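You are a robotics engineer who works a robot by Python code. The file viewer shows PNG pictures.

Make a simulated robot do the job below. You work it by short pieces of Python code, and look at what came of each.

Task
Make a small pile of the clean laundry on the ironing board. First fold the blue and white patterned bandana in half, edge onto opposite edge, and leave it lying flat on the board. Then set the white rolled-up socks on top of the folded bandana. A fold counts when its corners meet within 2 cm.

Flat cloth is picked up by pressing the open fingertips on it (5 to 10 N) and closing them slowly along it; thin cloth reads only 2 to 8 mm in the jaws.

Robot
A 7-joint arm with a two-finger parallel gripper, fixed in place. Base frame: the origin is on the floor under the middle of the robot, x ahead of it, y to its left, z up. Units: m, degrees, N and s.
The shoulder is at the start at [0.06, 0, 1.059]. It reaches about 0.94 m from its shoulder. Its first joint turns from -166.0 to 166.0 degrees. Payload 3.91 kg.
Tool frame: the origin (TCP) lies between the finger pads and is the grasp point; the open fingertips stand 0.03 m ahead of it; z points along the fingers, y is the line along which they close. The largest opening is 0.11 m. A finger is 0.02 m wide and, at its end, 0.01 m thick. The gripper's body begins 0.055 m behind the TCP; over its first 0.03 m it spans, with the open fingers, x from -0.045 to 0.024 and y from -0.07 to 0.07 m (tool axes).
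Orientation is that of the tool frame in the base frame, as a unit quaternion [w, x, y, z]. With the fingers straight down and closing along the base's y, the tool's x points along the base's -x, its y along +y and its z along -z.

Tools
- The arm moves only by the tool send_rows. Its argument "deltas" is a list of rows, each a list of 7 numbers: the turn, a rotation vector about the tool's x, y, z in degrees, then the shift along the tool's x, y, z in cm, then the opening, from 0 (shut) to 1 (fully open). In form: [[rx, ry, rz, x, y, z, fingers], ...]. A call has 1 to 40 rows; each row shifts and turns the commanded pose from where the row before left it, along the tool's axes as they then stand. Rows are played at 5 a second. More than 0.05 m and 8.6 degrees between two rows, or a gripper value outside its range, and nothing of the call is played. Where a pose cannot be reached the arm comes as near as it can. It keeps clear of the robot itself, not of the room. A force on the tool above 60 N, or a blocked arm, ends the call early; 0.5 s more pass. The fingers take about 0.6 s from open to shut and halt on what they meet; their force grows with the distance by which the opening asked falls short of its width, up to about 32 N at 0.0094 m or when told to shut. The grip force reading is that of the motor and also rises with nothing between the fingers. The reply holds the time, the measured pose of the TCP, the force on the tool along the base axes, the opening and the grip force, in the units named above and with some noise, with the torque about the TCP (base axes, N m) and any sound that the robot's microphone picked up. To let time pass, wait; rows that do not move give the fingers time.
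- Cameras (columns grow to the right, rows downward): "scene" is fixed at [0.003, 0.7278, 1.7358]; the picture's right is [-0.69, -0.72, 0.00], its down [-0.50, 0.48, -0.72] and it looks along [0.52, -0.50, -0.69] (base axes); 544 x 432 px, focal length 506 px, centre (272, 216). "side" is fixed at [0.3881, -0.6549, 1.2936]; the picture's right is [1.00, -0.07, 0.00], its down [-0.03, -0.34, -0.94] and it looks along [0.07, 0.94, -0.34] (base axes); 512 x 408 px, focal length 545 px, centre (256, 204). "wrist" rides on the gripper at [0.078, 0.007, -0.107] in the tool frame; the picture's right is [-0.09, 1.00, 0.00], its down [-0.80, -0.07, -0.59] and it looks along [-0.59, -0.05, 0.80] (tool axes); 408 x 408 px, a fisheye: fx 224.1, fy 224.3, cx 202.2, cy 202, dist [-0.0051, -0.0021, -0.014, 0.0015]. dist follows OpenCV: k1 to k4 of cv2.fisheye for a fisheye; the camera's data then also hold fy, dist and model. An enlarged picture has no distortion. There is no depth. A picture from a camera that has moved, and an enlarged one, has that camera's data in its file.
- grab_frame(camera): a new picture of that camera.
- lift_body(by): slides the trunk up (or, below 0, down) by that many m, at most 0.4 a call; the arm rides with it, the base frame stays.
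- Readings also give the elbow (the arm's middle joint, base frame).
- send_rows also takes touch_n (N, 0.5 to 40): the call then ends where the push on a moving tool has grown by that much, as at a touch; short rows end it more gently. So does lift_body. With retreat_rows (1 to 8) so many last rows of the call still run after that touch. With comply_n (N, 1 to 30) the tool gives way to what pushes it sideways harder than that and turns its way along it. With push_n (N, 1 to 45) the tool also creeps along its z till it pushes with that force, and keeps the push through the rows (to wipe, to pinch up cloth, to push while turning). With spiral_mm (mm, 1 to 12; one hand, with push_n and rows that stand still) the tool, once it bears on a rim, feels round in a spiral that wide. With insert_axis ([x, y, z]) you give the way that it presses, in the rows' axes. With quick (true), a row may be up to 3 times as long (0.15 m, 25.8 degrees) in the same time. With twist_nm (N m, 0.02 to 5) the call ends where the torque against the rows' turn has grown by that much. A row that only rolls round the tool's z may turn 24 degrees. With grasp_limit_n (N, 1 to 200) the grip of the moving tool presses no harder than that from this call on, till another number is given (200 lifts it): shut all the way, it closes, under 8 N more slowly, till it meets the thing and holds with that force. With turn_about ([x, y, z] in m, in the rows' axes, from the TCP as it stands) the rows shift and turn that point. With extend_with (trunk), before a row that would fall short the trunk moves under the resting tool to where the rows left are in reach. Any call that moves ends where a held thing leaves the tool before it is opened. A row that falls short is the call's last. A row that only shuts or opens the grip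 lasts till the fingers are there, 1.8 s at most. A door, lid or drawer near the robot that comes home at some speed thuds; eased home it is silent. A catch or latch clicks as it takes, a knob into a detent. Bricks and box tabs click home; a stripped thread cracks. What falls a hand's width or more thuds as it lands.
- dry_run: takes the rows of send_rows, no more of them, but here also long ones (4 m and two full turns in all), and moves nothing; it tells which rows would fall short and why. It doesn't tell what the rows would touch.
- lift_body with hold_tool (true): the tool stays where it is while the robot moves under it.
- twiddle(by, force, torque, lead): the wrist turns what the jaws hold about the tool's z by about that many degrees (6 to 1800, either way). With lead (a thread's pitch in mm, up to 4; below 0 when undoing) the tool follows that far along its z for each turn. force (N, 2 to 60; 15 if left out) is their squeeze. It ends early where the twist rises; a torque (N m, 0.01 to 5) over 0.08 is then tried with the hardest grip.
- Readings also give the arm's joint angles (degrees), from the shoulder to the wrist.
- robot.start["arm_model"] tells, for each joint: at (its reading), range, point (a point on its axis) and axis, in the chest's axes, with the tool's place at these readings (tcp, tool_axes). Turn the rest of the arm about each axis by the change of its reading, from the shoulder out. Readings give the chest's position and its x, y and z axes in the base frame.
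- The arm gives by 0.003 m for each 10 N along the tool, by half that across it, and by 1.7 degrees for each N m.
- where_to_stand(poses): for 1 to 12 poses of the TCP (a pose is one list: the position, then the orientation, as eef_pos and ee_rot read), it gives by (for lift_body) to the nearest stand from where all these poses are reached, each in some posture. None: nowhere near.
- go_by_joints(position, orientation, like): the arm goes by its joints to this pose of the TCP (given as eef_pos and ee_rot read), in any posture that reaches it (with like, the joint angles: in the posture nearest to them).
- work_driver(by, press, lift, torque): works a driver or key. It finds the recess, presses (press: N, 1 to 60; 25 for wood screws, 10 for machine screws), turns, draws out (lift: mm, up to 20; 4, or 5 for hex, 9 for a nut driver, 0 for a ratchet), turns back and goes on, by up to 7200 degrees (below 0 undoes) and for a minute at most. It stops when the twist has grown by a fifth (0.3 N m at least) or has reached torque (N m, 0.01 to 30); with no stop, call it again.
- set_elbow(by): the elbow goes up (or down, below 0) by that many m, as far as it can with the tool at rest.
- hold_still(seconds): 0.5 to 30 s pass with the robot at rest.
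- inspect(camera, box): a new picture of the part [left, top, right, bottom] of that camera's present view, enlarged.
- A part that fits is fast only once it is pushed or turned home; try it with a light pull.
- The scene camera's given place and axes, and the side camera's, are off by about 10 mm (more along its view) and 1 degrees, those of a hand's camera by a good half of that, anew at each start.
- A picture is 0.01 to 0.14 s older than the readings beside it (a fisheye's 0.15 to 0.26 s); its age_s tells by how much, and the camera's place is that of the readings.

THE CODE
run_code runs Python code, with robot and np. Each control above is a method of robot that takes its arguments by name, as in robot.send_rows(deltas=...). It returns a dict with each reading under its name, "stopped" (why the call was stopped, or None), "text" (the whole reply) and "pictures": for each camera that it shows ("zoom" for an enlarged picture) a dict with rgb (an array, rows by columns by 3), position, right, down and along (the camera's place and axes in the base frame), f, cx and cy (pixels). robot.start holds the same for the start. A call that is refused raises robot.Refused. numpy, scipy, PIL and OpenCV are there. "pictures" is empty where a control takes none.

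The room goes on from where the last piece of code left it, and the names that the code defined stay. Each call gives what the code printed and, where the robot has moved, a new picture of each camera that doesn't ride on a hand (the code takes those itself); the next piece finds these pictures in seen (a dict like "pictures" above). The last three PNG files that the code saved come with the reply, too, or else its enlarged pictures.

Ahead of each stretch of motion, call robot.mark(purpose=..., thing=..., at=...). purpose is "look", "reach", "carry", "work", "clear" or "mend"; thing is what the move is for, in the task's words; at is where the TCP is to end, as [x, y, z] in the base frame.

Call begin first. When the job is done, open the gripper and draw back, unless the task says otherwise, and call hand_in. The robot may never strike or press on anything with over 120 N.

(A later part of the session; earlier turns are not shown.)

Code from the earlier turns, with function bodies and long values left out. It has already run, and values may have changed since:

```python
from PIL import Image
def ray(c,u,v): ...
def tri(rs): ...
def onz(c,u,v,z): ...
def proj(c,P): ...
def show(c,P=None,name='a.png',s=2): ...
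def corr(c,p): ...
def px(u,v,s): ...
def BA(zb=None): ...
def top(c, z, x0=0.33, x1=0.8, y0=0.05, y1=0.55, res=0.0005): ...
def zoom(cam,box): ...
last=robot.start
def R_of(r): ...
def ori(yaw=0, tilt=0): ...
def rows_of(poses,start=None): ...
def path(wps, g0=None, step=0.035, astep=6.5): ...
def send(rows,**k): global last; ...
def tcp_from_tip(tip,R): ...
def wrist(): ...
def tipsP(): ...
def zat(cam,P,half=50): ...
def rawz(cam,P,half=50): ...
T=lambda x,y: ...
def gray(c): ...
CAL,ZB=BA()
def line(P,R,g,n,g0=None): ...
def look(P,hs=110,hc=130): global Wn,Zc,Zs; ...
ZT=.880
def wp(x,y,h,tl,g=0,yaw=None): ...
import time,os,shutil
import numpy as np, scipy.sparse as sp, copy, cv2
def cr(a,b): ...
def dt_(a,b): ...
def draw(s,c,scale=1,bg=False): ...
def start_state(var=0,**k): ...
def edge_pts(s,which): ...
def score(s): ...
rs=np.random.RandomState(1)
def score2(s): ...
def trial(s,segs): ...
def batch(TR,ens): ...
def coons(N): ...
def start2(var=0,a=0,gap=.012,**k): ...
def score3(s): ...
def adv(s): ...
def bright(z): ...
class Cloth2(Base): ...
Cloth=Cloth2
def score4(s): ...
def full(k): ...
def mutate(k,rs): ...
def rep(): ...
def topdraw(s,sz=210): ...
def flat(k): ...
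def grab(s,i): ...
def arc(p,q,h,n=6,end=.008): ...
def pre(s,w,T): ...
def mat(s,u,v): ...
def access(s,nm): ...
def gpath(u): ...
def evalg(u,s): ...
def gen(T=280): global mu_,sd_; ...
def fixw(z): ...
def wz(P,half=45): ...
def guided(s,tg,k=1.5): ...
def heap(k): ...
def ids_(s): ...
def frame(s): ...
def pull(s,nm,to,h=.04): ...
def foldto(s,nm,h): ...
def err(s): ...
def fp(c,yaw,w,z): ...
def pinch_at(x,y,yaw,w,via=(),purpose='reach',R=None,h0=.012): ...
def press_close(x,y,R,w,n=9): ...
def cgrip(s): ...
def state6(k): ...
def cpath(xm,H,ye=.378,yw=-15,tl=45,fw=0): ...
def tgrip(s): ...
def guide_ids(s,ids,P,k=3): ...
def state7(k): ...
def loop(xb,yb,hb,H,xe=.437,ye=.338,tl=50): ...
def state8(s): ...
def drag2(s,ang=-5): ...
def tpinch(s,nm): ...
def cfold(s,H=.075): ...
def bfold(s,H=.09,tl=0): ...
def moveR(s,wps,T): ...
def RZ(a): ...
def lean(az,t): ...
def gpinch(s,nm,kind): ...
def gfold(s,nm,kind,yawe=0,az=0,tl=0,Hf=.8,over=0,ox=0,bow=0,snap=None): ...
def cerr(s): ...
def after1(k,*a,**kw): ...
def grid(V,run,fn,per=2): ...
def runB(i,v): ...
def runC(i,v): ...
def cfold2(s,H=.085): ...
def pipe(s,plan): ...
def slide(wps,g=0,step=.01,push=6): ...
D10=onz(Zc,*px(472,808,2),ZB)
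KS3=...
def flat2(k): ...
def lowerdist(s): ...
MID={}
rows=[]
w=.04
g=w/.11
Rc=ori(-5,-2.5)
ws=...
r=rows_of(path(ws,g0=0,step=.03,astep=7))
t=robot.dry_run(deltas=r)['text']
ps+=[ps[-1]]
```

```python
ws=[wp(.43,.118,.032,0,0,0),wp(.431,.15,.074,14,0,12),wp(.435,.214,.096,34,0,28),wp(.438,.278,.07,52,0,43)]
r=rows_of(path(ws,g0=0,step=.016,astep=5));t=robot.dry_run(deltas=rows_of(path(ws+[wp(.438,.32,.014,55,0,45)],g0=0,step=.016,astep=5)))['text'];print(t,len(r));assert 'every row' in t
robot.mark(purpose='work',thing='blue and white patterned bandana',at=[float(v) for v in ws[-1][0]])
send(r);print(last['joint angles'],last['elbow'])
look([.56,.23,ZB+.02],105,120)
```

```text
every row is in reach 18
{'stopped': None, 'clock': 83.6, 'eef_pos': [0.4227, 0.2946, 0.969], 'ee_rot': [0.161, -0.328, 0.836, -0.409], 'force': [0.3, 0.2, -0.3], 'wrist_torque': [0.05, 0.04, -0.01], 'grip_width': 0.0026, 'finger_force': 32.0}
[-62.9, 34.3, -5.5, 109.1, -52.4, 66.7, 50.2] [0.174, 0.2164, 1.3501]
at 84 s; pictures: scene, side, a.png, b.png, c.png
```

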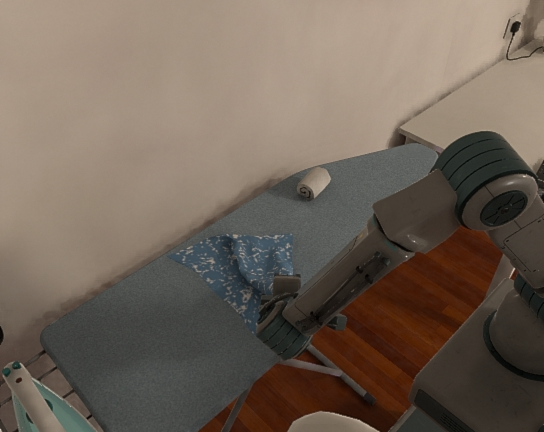

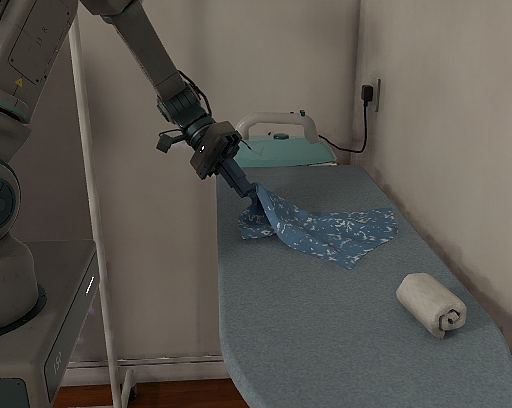

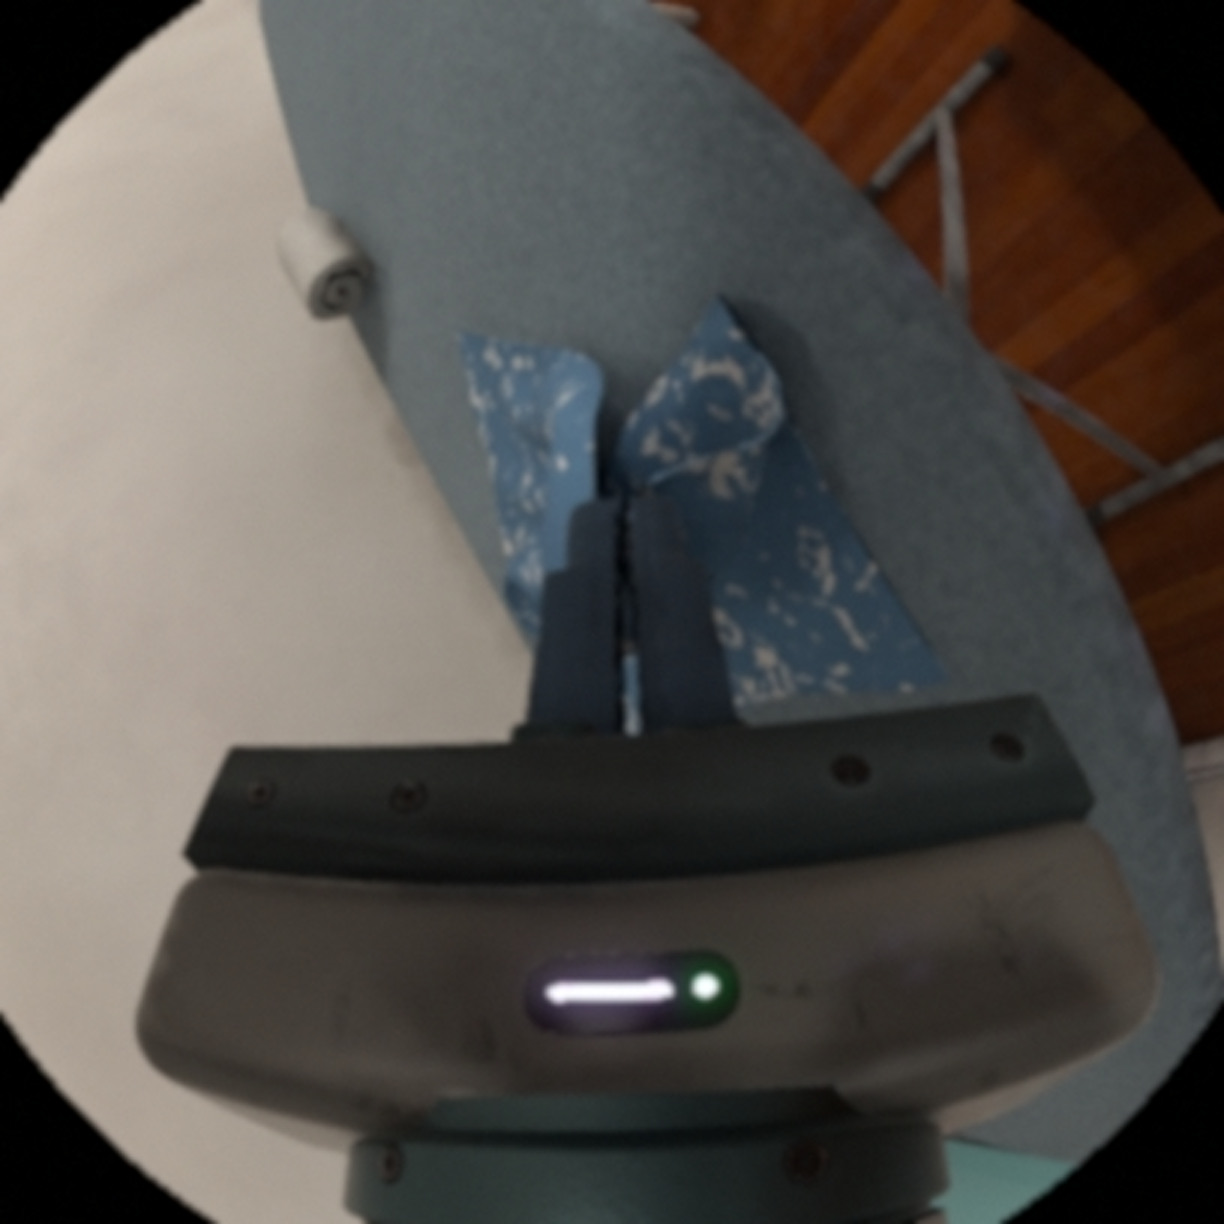

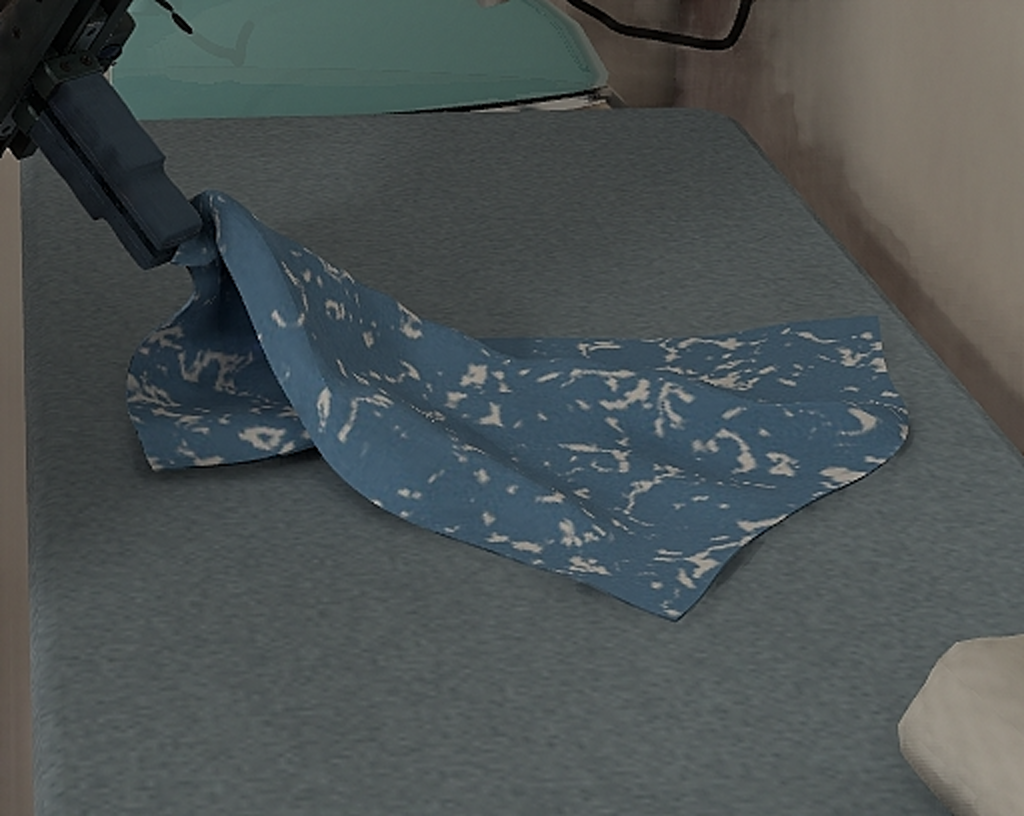

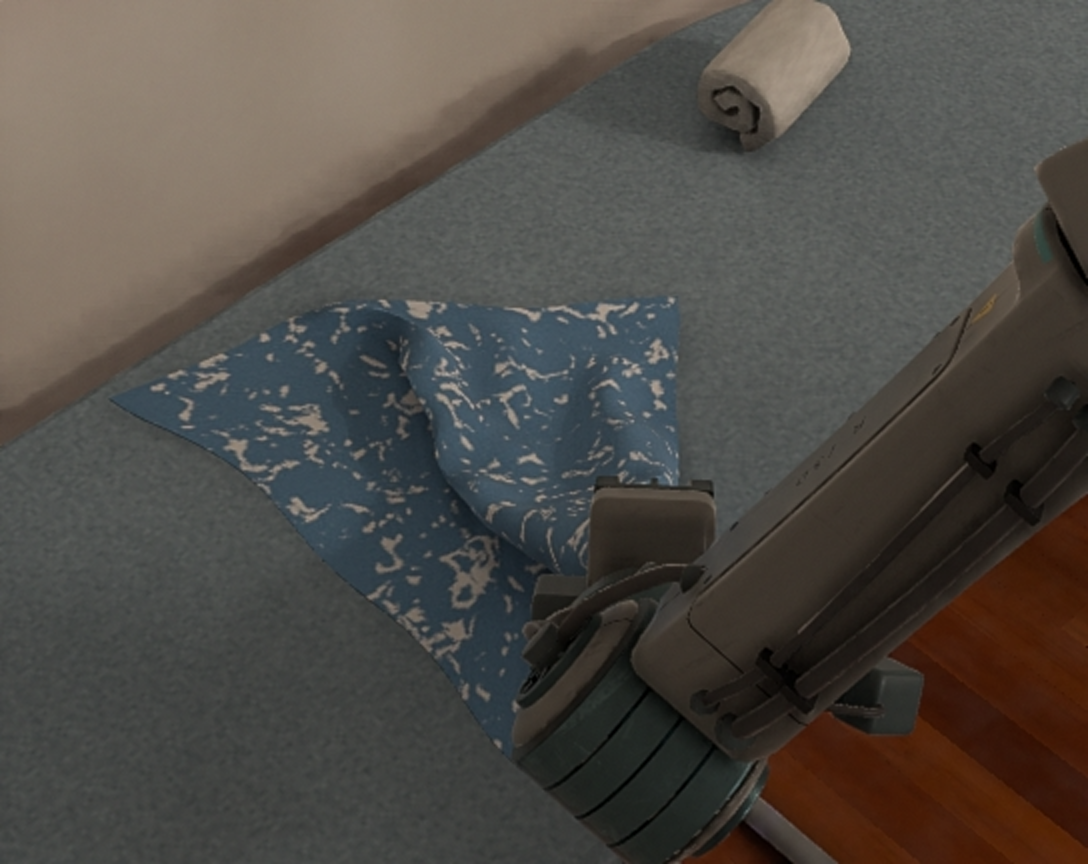

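```python
obs11=(Zs,Zc,Wn)
print('D',onz(Wn,*px(952,686,3),ZB),'A',onz(Zc,*px(109,399,2),ZB),'B',tri([ray(Zs,*px(677,621,2)),ray(Zc,*px(677,294,2))]))
print('fold',tri([ray(Zs,*px(153,470,2)),ray(Wn,*px(722,293,3))]),'bend',tri([ray(Zs,*px(128,375,2)),ray(Wn,*px(783,420,3))]),'up',tri([ray(Zs,*px(178,325,2)),ray(Wn,*px(700,467,3))]))
a11=wz([.44,.27,.91],55);b11=zat('side',[.46,.26,.92],43)
show(bright(a11),None,'a.png',2.5);show(bright(b11),None,'b.png');Image.fromarray(top(Zc,ZB,.33,.8,-.05,.45)).save('c.png')
```

```text
D [0.438  0.3602 0.8791] A [0.7416 0.3625 0.8791] B (array([0.5941, 0.1012, 0.8794]), [0.0006, 0.0006])
fold (array([0.4277, 0.2234, 0.8831]), [0.0013, 0.0013]) bend (array([0.4206, 0.2697, 0.9017]), [0.0013, 0.0013]) up (array([0.4388, 0.2688, 0.9211]), [0.0001, 0.0001])
at 84 s; pictures: a.png, b.png, c.png
```

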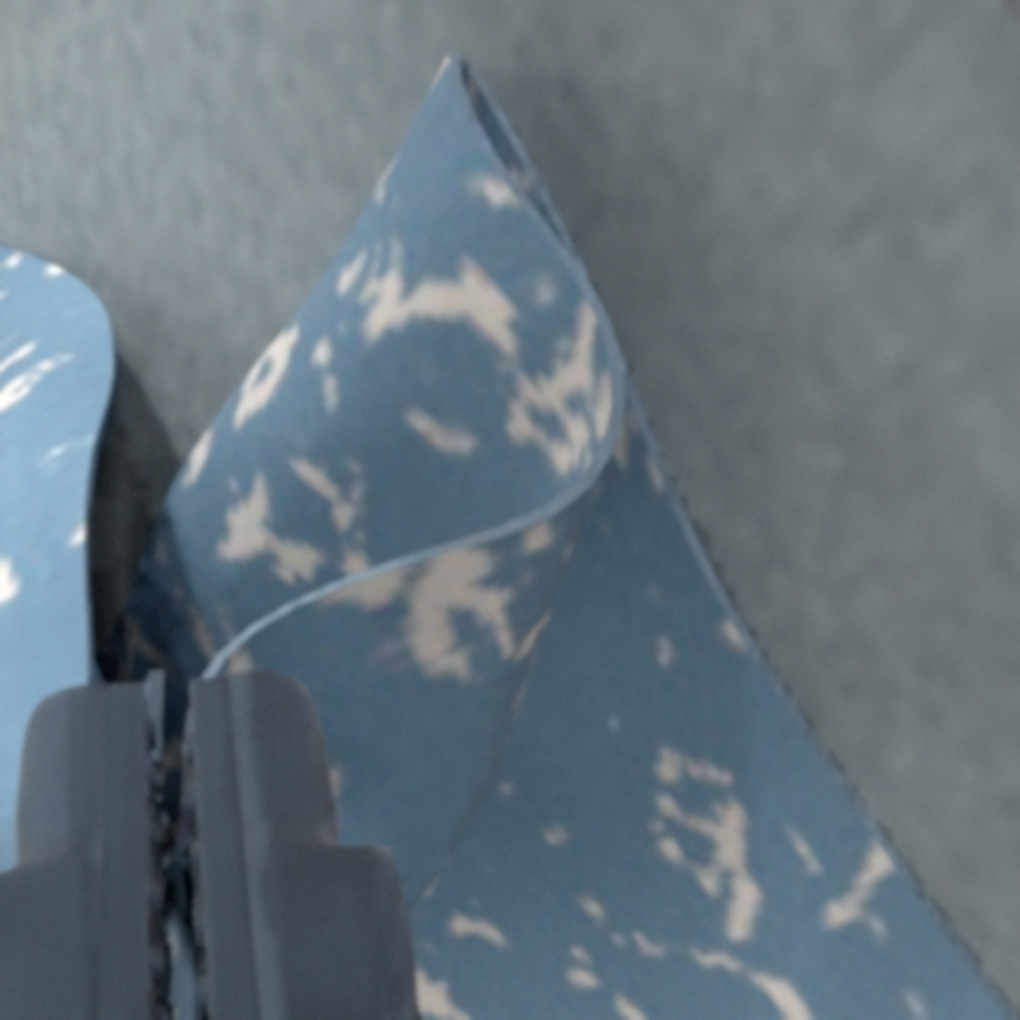

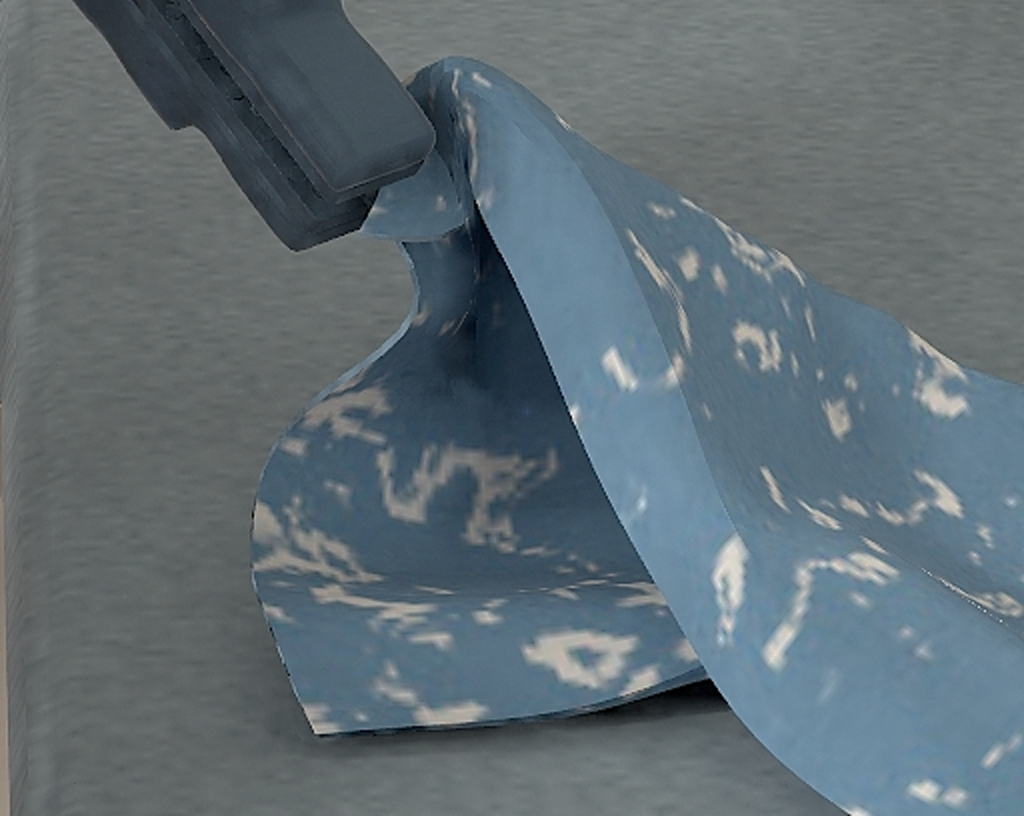

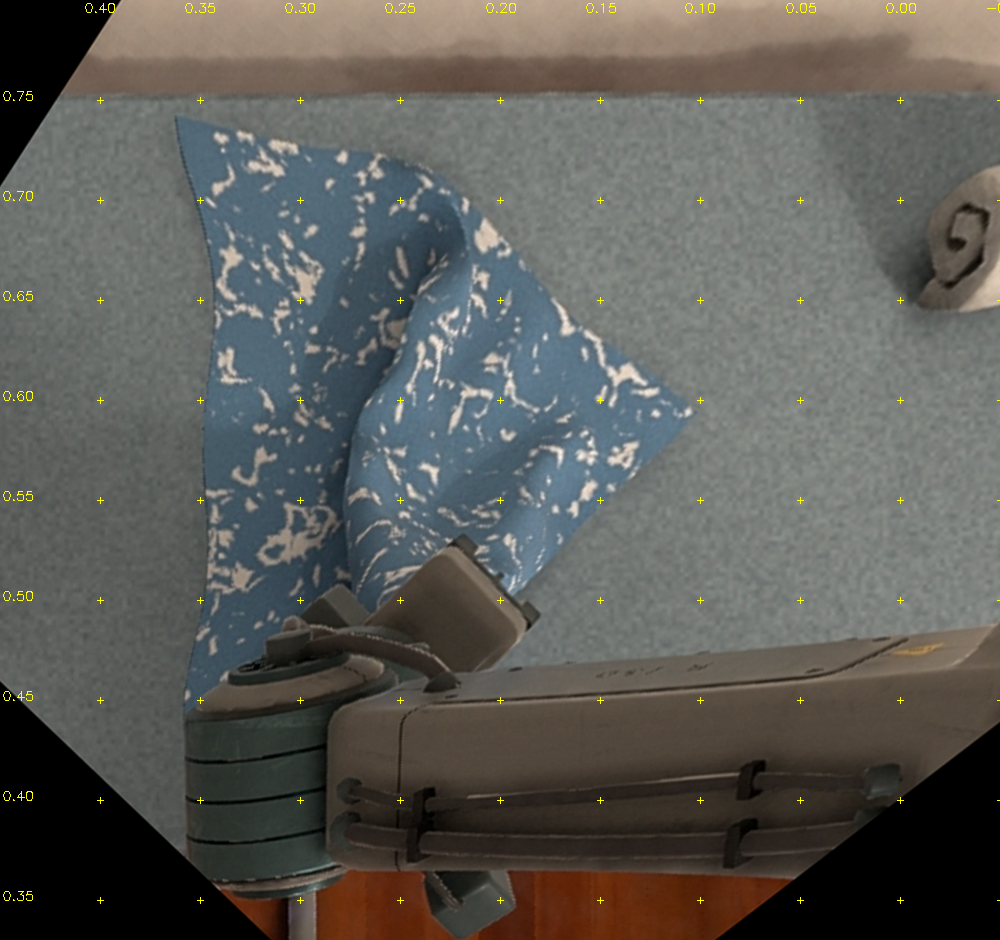

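```python
Zs11,Zc11,Wn11=obs11
def st11(k):
    s=Cloth(**k);N=s.N;h=s.h;s.x[:]=RZ(.6).apply(s.x-s.x[-1])+[.7415,.3635,0];s.x[:,2]+=np.random.RandomState(0).rand(N*N)*2e-4
    s.pinch([0,1,2],[.437,.11,.004],[[-.009,-.002,-.002],[-.003,0,h*.9],[0,.003,-.002]],.4)
    s.move([(.43,.118,.032,0,0),(.431,.15,.074,14,12),(.435,.214,.096,34,28),(.439,.277,.071,52,43)],2.2);s.wait(.2);return s
P11=[('xl',[.4277,.2234,.8831],2),('xl',[.4206,.2697,.9017],1.5),('xl',[.4388,.2688,.9211],1)]
eo11=[('near',Zs11,(345,480)),('near',Wn11,(590,360)),('near',Zs11,(265,350)),('xh',Zs11,(908,430)),('xh',Zc11,(420,302)),('xh',Zc11,(300,315))]
def score11(s):
    c=s.corners();e=[np.linalg.norm(c['B']-[.594,.101,0]),2*np.linalg.norm(c['A']-[.7416,.3625,0]),2*np.linalg.norm(c['D']-[.438,.361,0])]
    for w,P,wt in P11: e.append(wt*np.linalg.norm(edge_pts(s,w)-P,axis=1).min())
    for w,cam,uv in eo11:
        p,d=ray(cam,*px(*uv,3 if cam is Wn11 else 2));e.append(np.linalg.norm(np.cross(edge_pts(s,w)-p,d),axis=1).min())
    return float(np.sqrt(np.mean(np.square(e))))
F11=[]
def search11(T):
    t0=time.time()
    while time.time()-t0<T:
        if len(F11)<70: k=dict(N=int(rs.choice([13,15,15])),Lg=round(float(np.exp(rs.uniform(np.log(.007),np.log(.02)))),4),ks=round(float(np.exp(rs.uniform(1,4.5))),1),K0=round(float(np.exp(rs.uniform(3,5.3))),1),mu=round(rs.uniform(.35,.9),2),muc=round(rs.uniform(.6,1.2),2),alt=2,dih=bool(rs.rand()<.3))
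        else:
            k=dict(F11[rs.randint(10)][1])
            for a,sg in(('Lg',.15),('ks',.4),('K0',.4),('mu',.15),('muc',.15)): k[a]=round(k[a]*float(np.exp(rs.randn()*sg)),4)
            k['K0']=min(k['K0'],300)
        try: s=st11(k)
        except ValueError: continue
        F11.append((score11(s),k,s));F11.sort(key=lambda f:f[0])
search11(280);print(len(F11))
```

```text
282
at 84 s; pictures: none, as the robot has not moved
```

```python
search11(270)
for f in F11[:12]: print(round(f[0],4),f[1],np.argmin(f[2].x[:f[2].N,1]),f[2].corners()['B'])
Image.fromarray(np.hstack([np.vstack([cv2.resize(c['rgb'],(340,270)) for c in obs11])]+[np.vstack([draw(f[2],c) for c in obs11]) for f in F11[:4]])).save('a.png')
```

```text
0.0091 {'N': 13, 'Lg': 0.024, 'ks': 360.888, 'K0': 37.8464, 'mu': 0.5921, 'muc': 0.7829, 'alt': 2, 'dih': False} 6 [0.6053 0.1006 0.    ]
0.0092 {'N': 13, 'Lg': 0.0251, 'ks': 305.3432, 'K0': 39.9433, 'mu': 0.5939, 'muc': 0.8744, 'alt': 2, 'dih': False} 6 [ 0.6054  0.1005 -0.    ]
0.0093 {'N': 13, 'Lg': 0.0271, 'ks': 234.671, 'K0': 43.0945, 'mu': 0.6058, 'muc': 0.5001, 'alt': 2, 'dih': False} 6 [ 0.6066  0.0992 -0.    ]
0.0093 {'N': 13, 'Lg': 0.0241, 'ks': 298.6946, 'K0': 47.6263, 'mu': 0.6315, 'muc': 0.6154, 'alt': 2, 'dih': False} 6 [0.6062 0.1021 0.    ]
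0.0093 {'N': 13, 'Lg': 0.0245, 'ks': 308.2203, 'K0': 41.8456, 'mu': 0.681, 'muc': 0.7612, 'alt': 2, 'dih': False} 6 [ 0.6066  0.1008 -0.    ]
0.0094 {'N': 13, 'Lg': 0.0272, 'ks': 507.6753, 'K0': 33.4534, 'mu': 0.6184, 'muc': 0.6159, 'alt': 2, 'dih': False} 6 [ 0.605   0.0973 -0.    ]
0.0095 {'N': 13, 'Lg': 0.0254, 'ks': 671.9013, 'K0': 29.9334, 'mu': 0.6856, 'muc': 0.6237, 'alt': 2, 'dih': False} 6 [0.606  0.0968 0.    ]
0.0095 {'N': 13, 'Lg': 0.0286, 'ks': 345.9703, 'K0': 37.6587, 'mu': 0.6445, 'muc': 0.5165, 'alt': 2, 'dih': False} 6 [0.6055 0.0972 0.    ]
0.0095 {'N': 13, 'Lg': 0.0279, 'ks': 273.756, 'K0': 41.9535, 'mu': 0.593, 'muc': 0.5465, 'alt': 2, 'dih': False} 6 [ 0.6054  0.0987 -0.    ]
0.0095 {'N': 13, 'Lg': 0.0273, 'ks': 221.955, 'K0': 45.7693, 'mu': 0.5626, 'muc': 0.4775, 'alt': 2, 'dih': False} 6 [ 0.6059  0.0994 -0.    ]
0.0095 {'N': 13, 'Lg': 0.0245, 'ks': 437.9408, 'K0': 37.9637, 'mu': 0.593, 'muc': 0.5636, 'alt': 2, 'dih': False} 6 [0.6052 0.0998 0.    ]
0.0095 {'N': 13, 'Lg': 0.025, 'ks': 512.6645, 'K0': 41.6467, 'mu': 0.6892, 'muc': 0.5626, 'alt': 2, 'dih': False} 6 [0.6066 0.1001 0.    ]
at 84 s; pictures: a.png
```

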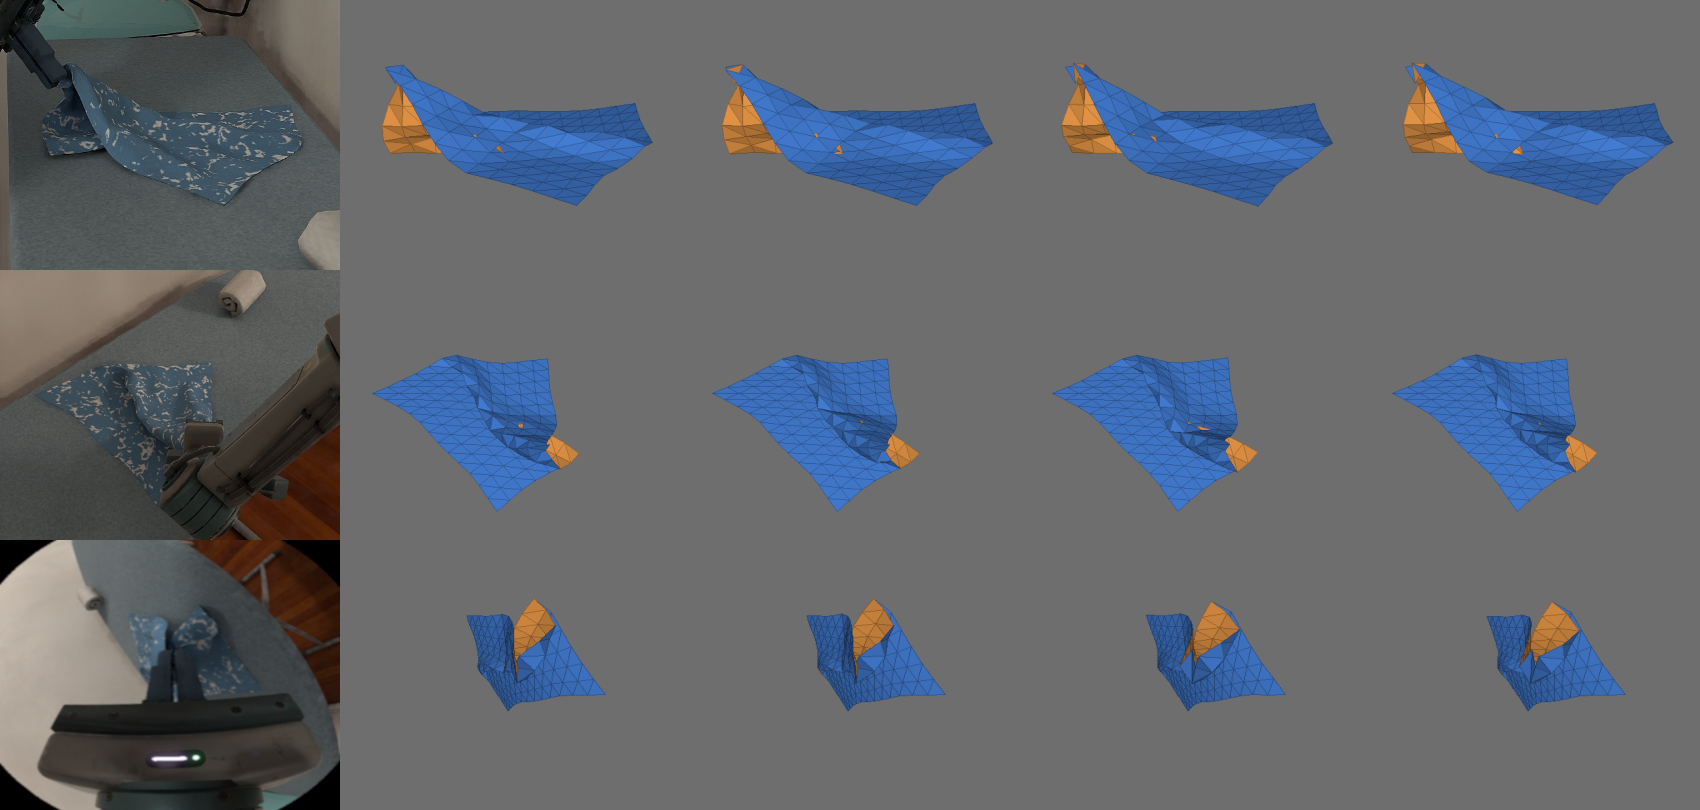

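```python
F15=[f for f in F11 if f[1]['N']==15][:6]
t0=time.time()
while time.time()-t0<120:
    k=dict(F11[rs.randint(30)][1] if len(F15)<30 else F15[rs.randint(8)][1]);k['N']=15
    for a,sg in(('Lg',.25),('ks',.6),('K0',.4),('mu',.15),('muc',.15)): k[a]=round(k[a]*float(np.exp(rs.randn()*sg)),4)
    k['K0']=min(k['K0'],300);k['ks']=min(k['ks'],300);k['muc']=max(k['muc'],.7)
    try: s=st11(k)
    except ValueError: continue
    F15.append((score11(s),k,s));F15.sort(key=lambda f:f[0])
def creases(s): return ''.join('%x'%np.argmax(np.r_[np.diff(r[:,1])<0,False]*np.arange(s.N)+0) for r in s.x.reshape(s.N,s.N,3))
def cl(s): r=s.x[:s.N,1];return int(np.argmin(r))
for f in F15[:14]: print(round(f[0],4),f[1],cl(f[2]))
E11=[f[2] for f in F15 if cl(f[2])==8][:6];print(len(E11))
def back(yb,hb,H,xb=.43):
    return [([(.437,.215,.088,34,28),(xb,yb+.02,(hb+.088)/2+.005,14,12),(xb,yb,hb,8,8)],1.2),([(xb+.003,.205,H,34,28),(.437,.265,H*.65,50,42),(.438,.318,.014,55,45)],1.8)]
TR={'direct':[([(.438,.318,.014,55,45)],.8)],'a':back(.15,.055,.065),'b':back(.15,.05,.05),'c':back(.17,.05,.05),'d':back(.13,.045,.06),'e':back(.15,.04,.04),'f':back(.18,.04,.04)}
rows=[]
for n,sg in TR.items():
    r=[trial(s,sg)[0] for s in E11];print(n,[(cl(s),cerr(s)[0],lowerdist(s)[1]) for s in r]);rows.append(np.hstack([topdraw(s,170) for s in r]))
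Image.fromarray(np.vstack(rows)).save('a.png')
```

```text
0.0102 {'N': 15, 'Lg': 0.0066, 'ks': 75.9644, 'K0': 300, 'mu': 1.2114, 'muc': 1.052, 'alt': 2, 'dih': False} 7
0.011 {'N': 15, 'Lg': 0.0095, 'ks': 96.0382, 'K0': 300, 'mu': 1.301, 'muc': 1.1574, 'alt': 2, 'dih': False} 7
0.0111 {'N': 15, 'Lg': 0.009, 'ks': 14.2732, 'K0': 85.8119, 'mu': 0.6622, 'muc': 0.7, 'alt': 2, 'dih': False} 7
0.0114 {'N': 15, 'Lg': 0.0071, 'ks': 36.799, 'K0': 189.0042, 'mu': 1.1036, 'muc': 0.922, 'alt': 2, 'dih': False} 7
0.0114 {'N': 15, 'Lg': 0.0063, 'ks': 35.3581, 'K0': 232.7913, 'mu': 1.2379, 'muc': 0.8841, 'alt': 2, 'dih': False} 7
0.0115 {'N': 15, 'Lg': 0.0067, 'ks': 30.6627, 'K0': 102.1514, 'mu': 0.7593, 'muc': 0.6733, 'alt': 2, 'dih': False} 7
0.0116 {'N': 15, 'Lg': 0.0054, 'ks': 17.7504, 'K0': 96.435, 'mu': 0.7135, 'muc': 1.079, 'alt': 2, 'dih': False} 7
0.0116 {'N': 15, 'Lg': 0.0073, 'ks': 73.5278, 'K0': 198.0904, 'mu': 1.0649, 'muc': 0.8986, 'alt': 2, 'dih': False} 7
0.0116 {'N': 15, 'Lg': 0.0084, 'ks': 13.6646, 'K0': 58.0903, 'mu': 0.6293, 'muc': 0.7, 'alt': 2, 'dih': False} 7
0.0117 {'N': 15, 'Lg': 0.0075, 'ks': 25.597, 'K0': 53.4004, 'mu': 0.6195, 'muc': 0.7086, 'alt': 2, 'dih': False} 7
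0.0118 {'N': 15, 'Lg': 0.0099, 'ks': 23.2137, 'K0': 94.7834, 'mu': 0.5659, 'muc': 0.7, 'alt': 2, 'dih': False} 7
0.0118 {'N': 15, 'Lg': 0.0048, 'ks': 59.7121, 'K0': 113.0841, 'mu': 0.8693, 'muc': 0.7, 'alt': 2, 'dih': False} 7
0.0118 {'N': 15, 'Lg': 0.0059, 'ks': 24.2166, 'K0': 105.4178, 'mu': 0.8165, 'muc': 0.7, 'alt': 2, 'dih': False} 7
0.0119 {'N': 15, 'Lg': 0.0084, 'ks': 36.4852, 'K0': 150.3338, 'mu': 0.8476, 'muc': 0.7395, 'alt': 2, 'dih': False} 7
0
direct []
Traceback (most recent call last):
  File "code66", line 19, in <module>
    r=[trial(s,sg)[0] for s in E11];print(n,[(cl(s),cerr(s)[0],lowerdist(s)[1]) for s in r]);rows.append(np.hstack([topdraw(s,170) for s in r]))
                                                                                                         ~~~~~~~~~^^^^^^^^^^^^^^^^^^^^^^^^^^^^^
ValueError: need at least one array to concatenate
at 84 s; pictures: none, as the robot has not moved
```

```python
coons0=coons;WARP=[.017,.008]
def coons(N):
    M=121;G=coons0(M).reshape(M,M,2);out=[]
    for i in range(N):
        u=i/(N-1);v=np.linspace(0,1,N);v=v+(WARP[0]*(1-u)+WARP[1]*u)/.305*np.sin(np.pi*v);r=G[int(round(u*(M-1)))]
        out.append(np.stack([np.interp(v*(M-1),range(M),r[:,k]) for k in(0,1)],1))
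    return np.array(out).reshape(-1,2)
G15=[];t0=time.time()
while time.time()-t0<200:
    k=dict((F11[rs.randint(30)] if rs.rand()<.5 else F15[rs.randint(20)])[1] if len(G15)<60 else G15[rs.randint(12)][1]);k['N']=15
    for a,sg in(('Lg',.25),('ks',.5),('K0',.4),('mu',.15),('muc',.15)): k[a]=round(k[a]*float(np.exp(rs.randn()*sg)),4)
    k['K0']=min(k['K0'],300);k['ks']=min(k['ks'],300);k['muc']=max(k['muc'],.7);k['mu']=min(k['mu'],.8)
    try: s=st11(k)
    except ValueError: continue
    G15.append((score11(s),k,s));G15.sort(key=lambda f:f[0])
for f in G15[:12]: print(round(f[0],4),f[1],cl(f[2]))
E11=[G15[i][2] for i in(0,1,3,6,10,15,22)]
rows=[]
for n,sg in TR.items():
    r=[trial(s,sg)[0] for s in E11];print(n,[(cl(s),cerr(s)[0],lowerdist(s)[1]) for s in r]);rows.append(np.hstack([topdraw(s,170) for s in r]))
Image.fromarray(np.vstack(rows)).save('a.png')
```

```text
code22:27: RuntimeWarning: invalid value encountered in multiply
  f=-(s.DT@(d*(s.K*(l-s.l0)+.05*dt_(s.D@v,d))[:,None]))+((s.bend()-s.Q@(.01*v)) if s.dih else -(s.Q@(x+.01*v)))
0.0083 {'N': 15, 'Lg': 0.0057, 'ks': 78.771, 'K0': 119.2469, 'mu': 0.8, 'muc': 0.7458, 'alt': 2, 'dih': False} 7
0.0087 {'N': 15, 'Lg': 0.0044, 'ks': 56.6586, 'K0': 154.4348, 'mu': 0.8, 'muc': 0.8955, 'alt': 2, 'dih': False} 7
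0.0089 {'N': 15, 'Lg': 0.0054, 'ks': 75.1226, 'K0': 174.1773, 'mu': 0.8, 'muc': 0.9589, 'alt': 2, 'dih': False} 7
0.0089 {'N': 15, 'Lg': 0.0031, 'ks': 53.3222, 'K0': 145.8178, 'mu': 0.7969, 'muc': 0.8303, 'alt': 2, 'dih': False} 7
0.0091 {'N': 15, 'Lg': 0.006, 'ks': 133.9359, 'K0': 108.0799, 'mu': 0.8, 'muc': 0.7, 'alt': 2, 'dih': False} 7
0.0091 {'N': 15, 'Lg': 0.0071, 'ks': 113.1577, 'K0': 82.6006, 'mu': 0.8, 'muc': 0.7739, 'alt': 2, 'dih': False} 7
0.0091 {'N': 15, 'Lg': 0.0089, 'ks': 114.3103, 'K0': 68.4869, 'mu': 0.8, 'muc': 1.533, 'alt': 2, 'dih': False} 7
0.0092 {'N': 15, 'Lg': 0.006, 'ks': 121.8109, 'K0': 147.4168, 'mu': 0.8, 'muc': 0.7, 'alt': 2, 'dih': False} 6
0.0092 {'N': 15, 'Lg': 0.0102, 'ks': 110.079, 'K0': 70.3709, 'mu': 0.6562, 'muc': 0.7647, 'alt': 2, 'dih': False} 7
0.0093 {'N': 15, 'Lg': 0.0078, 'ks': 109.4536, 'K0': 84.3275, 'mu': 0.8, 'muc': 0.9167, 'alt': 2, 'dih': False} 7
0.0093 {'N': 15, 'Lg': 0.0089, 'ks': 59.5082, 'K0': 157.1801, 'mu': 0.8, 'muc': 0.715, 'alt': 2, 'dih': False} 7
0.0094 {'N': 15, 'Lg': 0.006, 'ks': 96.3264, 'K0': 175.4423, 'mu': 0.8, 'muc': 0.8344, 'alt': 2, 'dih': False} 7
direct [(7, 41, 0), (7, 23, 0), (7, 38, 0), (7, 19, 0), (7, 18, 0), (7, 28, 0), (7, 30, 0)]
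a [(7, 31, 0), (7, 67, 0), (7, 35, 0), (7, 32, 0), (7, 28, 0), (7, 39, 0), (7, 36, 0)]
b [(7, 20, 0), (7, 27, 0), (7, 42, 0), (7, 36, 0), (7, 28, 0), (8, 59, 0), (7, 36, 0)]
c [(7, 20, 0), (7, 26, 0), (7, 34, 0), (7, 39, 0), (7, 21, 0), (7, 50, 0), (7, 35, 0)]
d [(7, 38, 0), (7, 40, 0), (7, 35, 0), (7, 27, 0), (7, 39, 0), (7, 56, 0), (7, 37, 0)]
e [(7, 28, 0), (7, 29, 0), (7, 30, 0), (7, 35, 0), (7, 33, 0), (8, 63, 0), (7, 52, 0)]
f [(8, 46, 0), (7, 47, 0), (7, 41, 0), (7, 22, 0), (7, 20, 0), (7, 36, 0), (7, 39, 0)]
at 84 s; pictures: a.png
```

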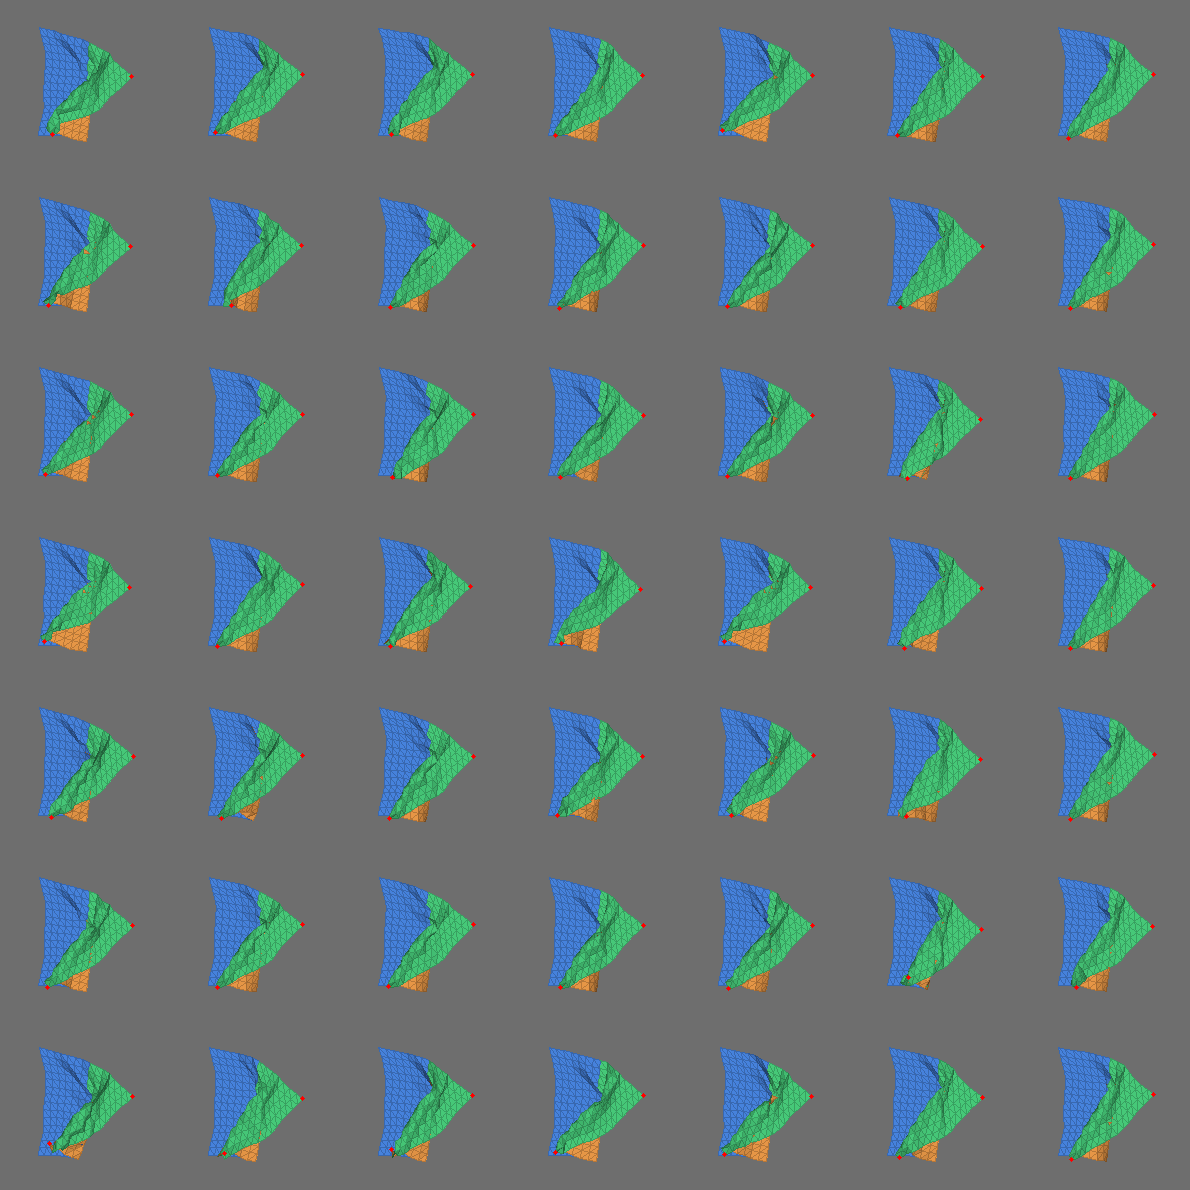

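```python
import inspect as _i
print(last['eef_pos'],last['ee_rot'])
look([0.45,0.27,0.91],110,90)
```

```text
[0.4227, 0.2946, 0.969] [0.161, -0.328, 0.836, -0.409]
at 84 s; pictures: a.png, b.png, c.png
```

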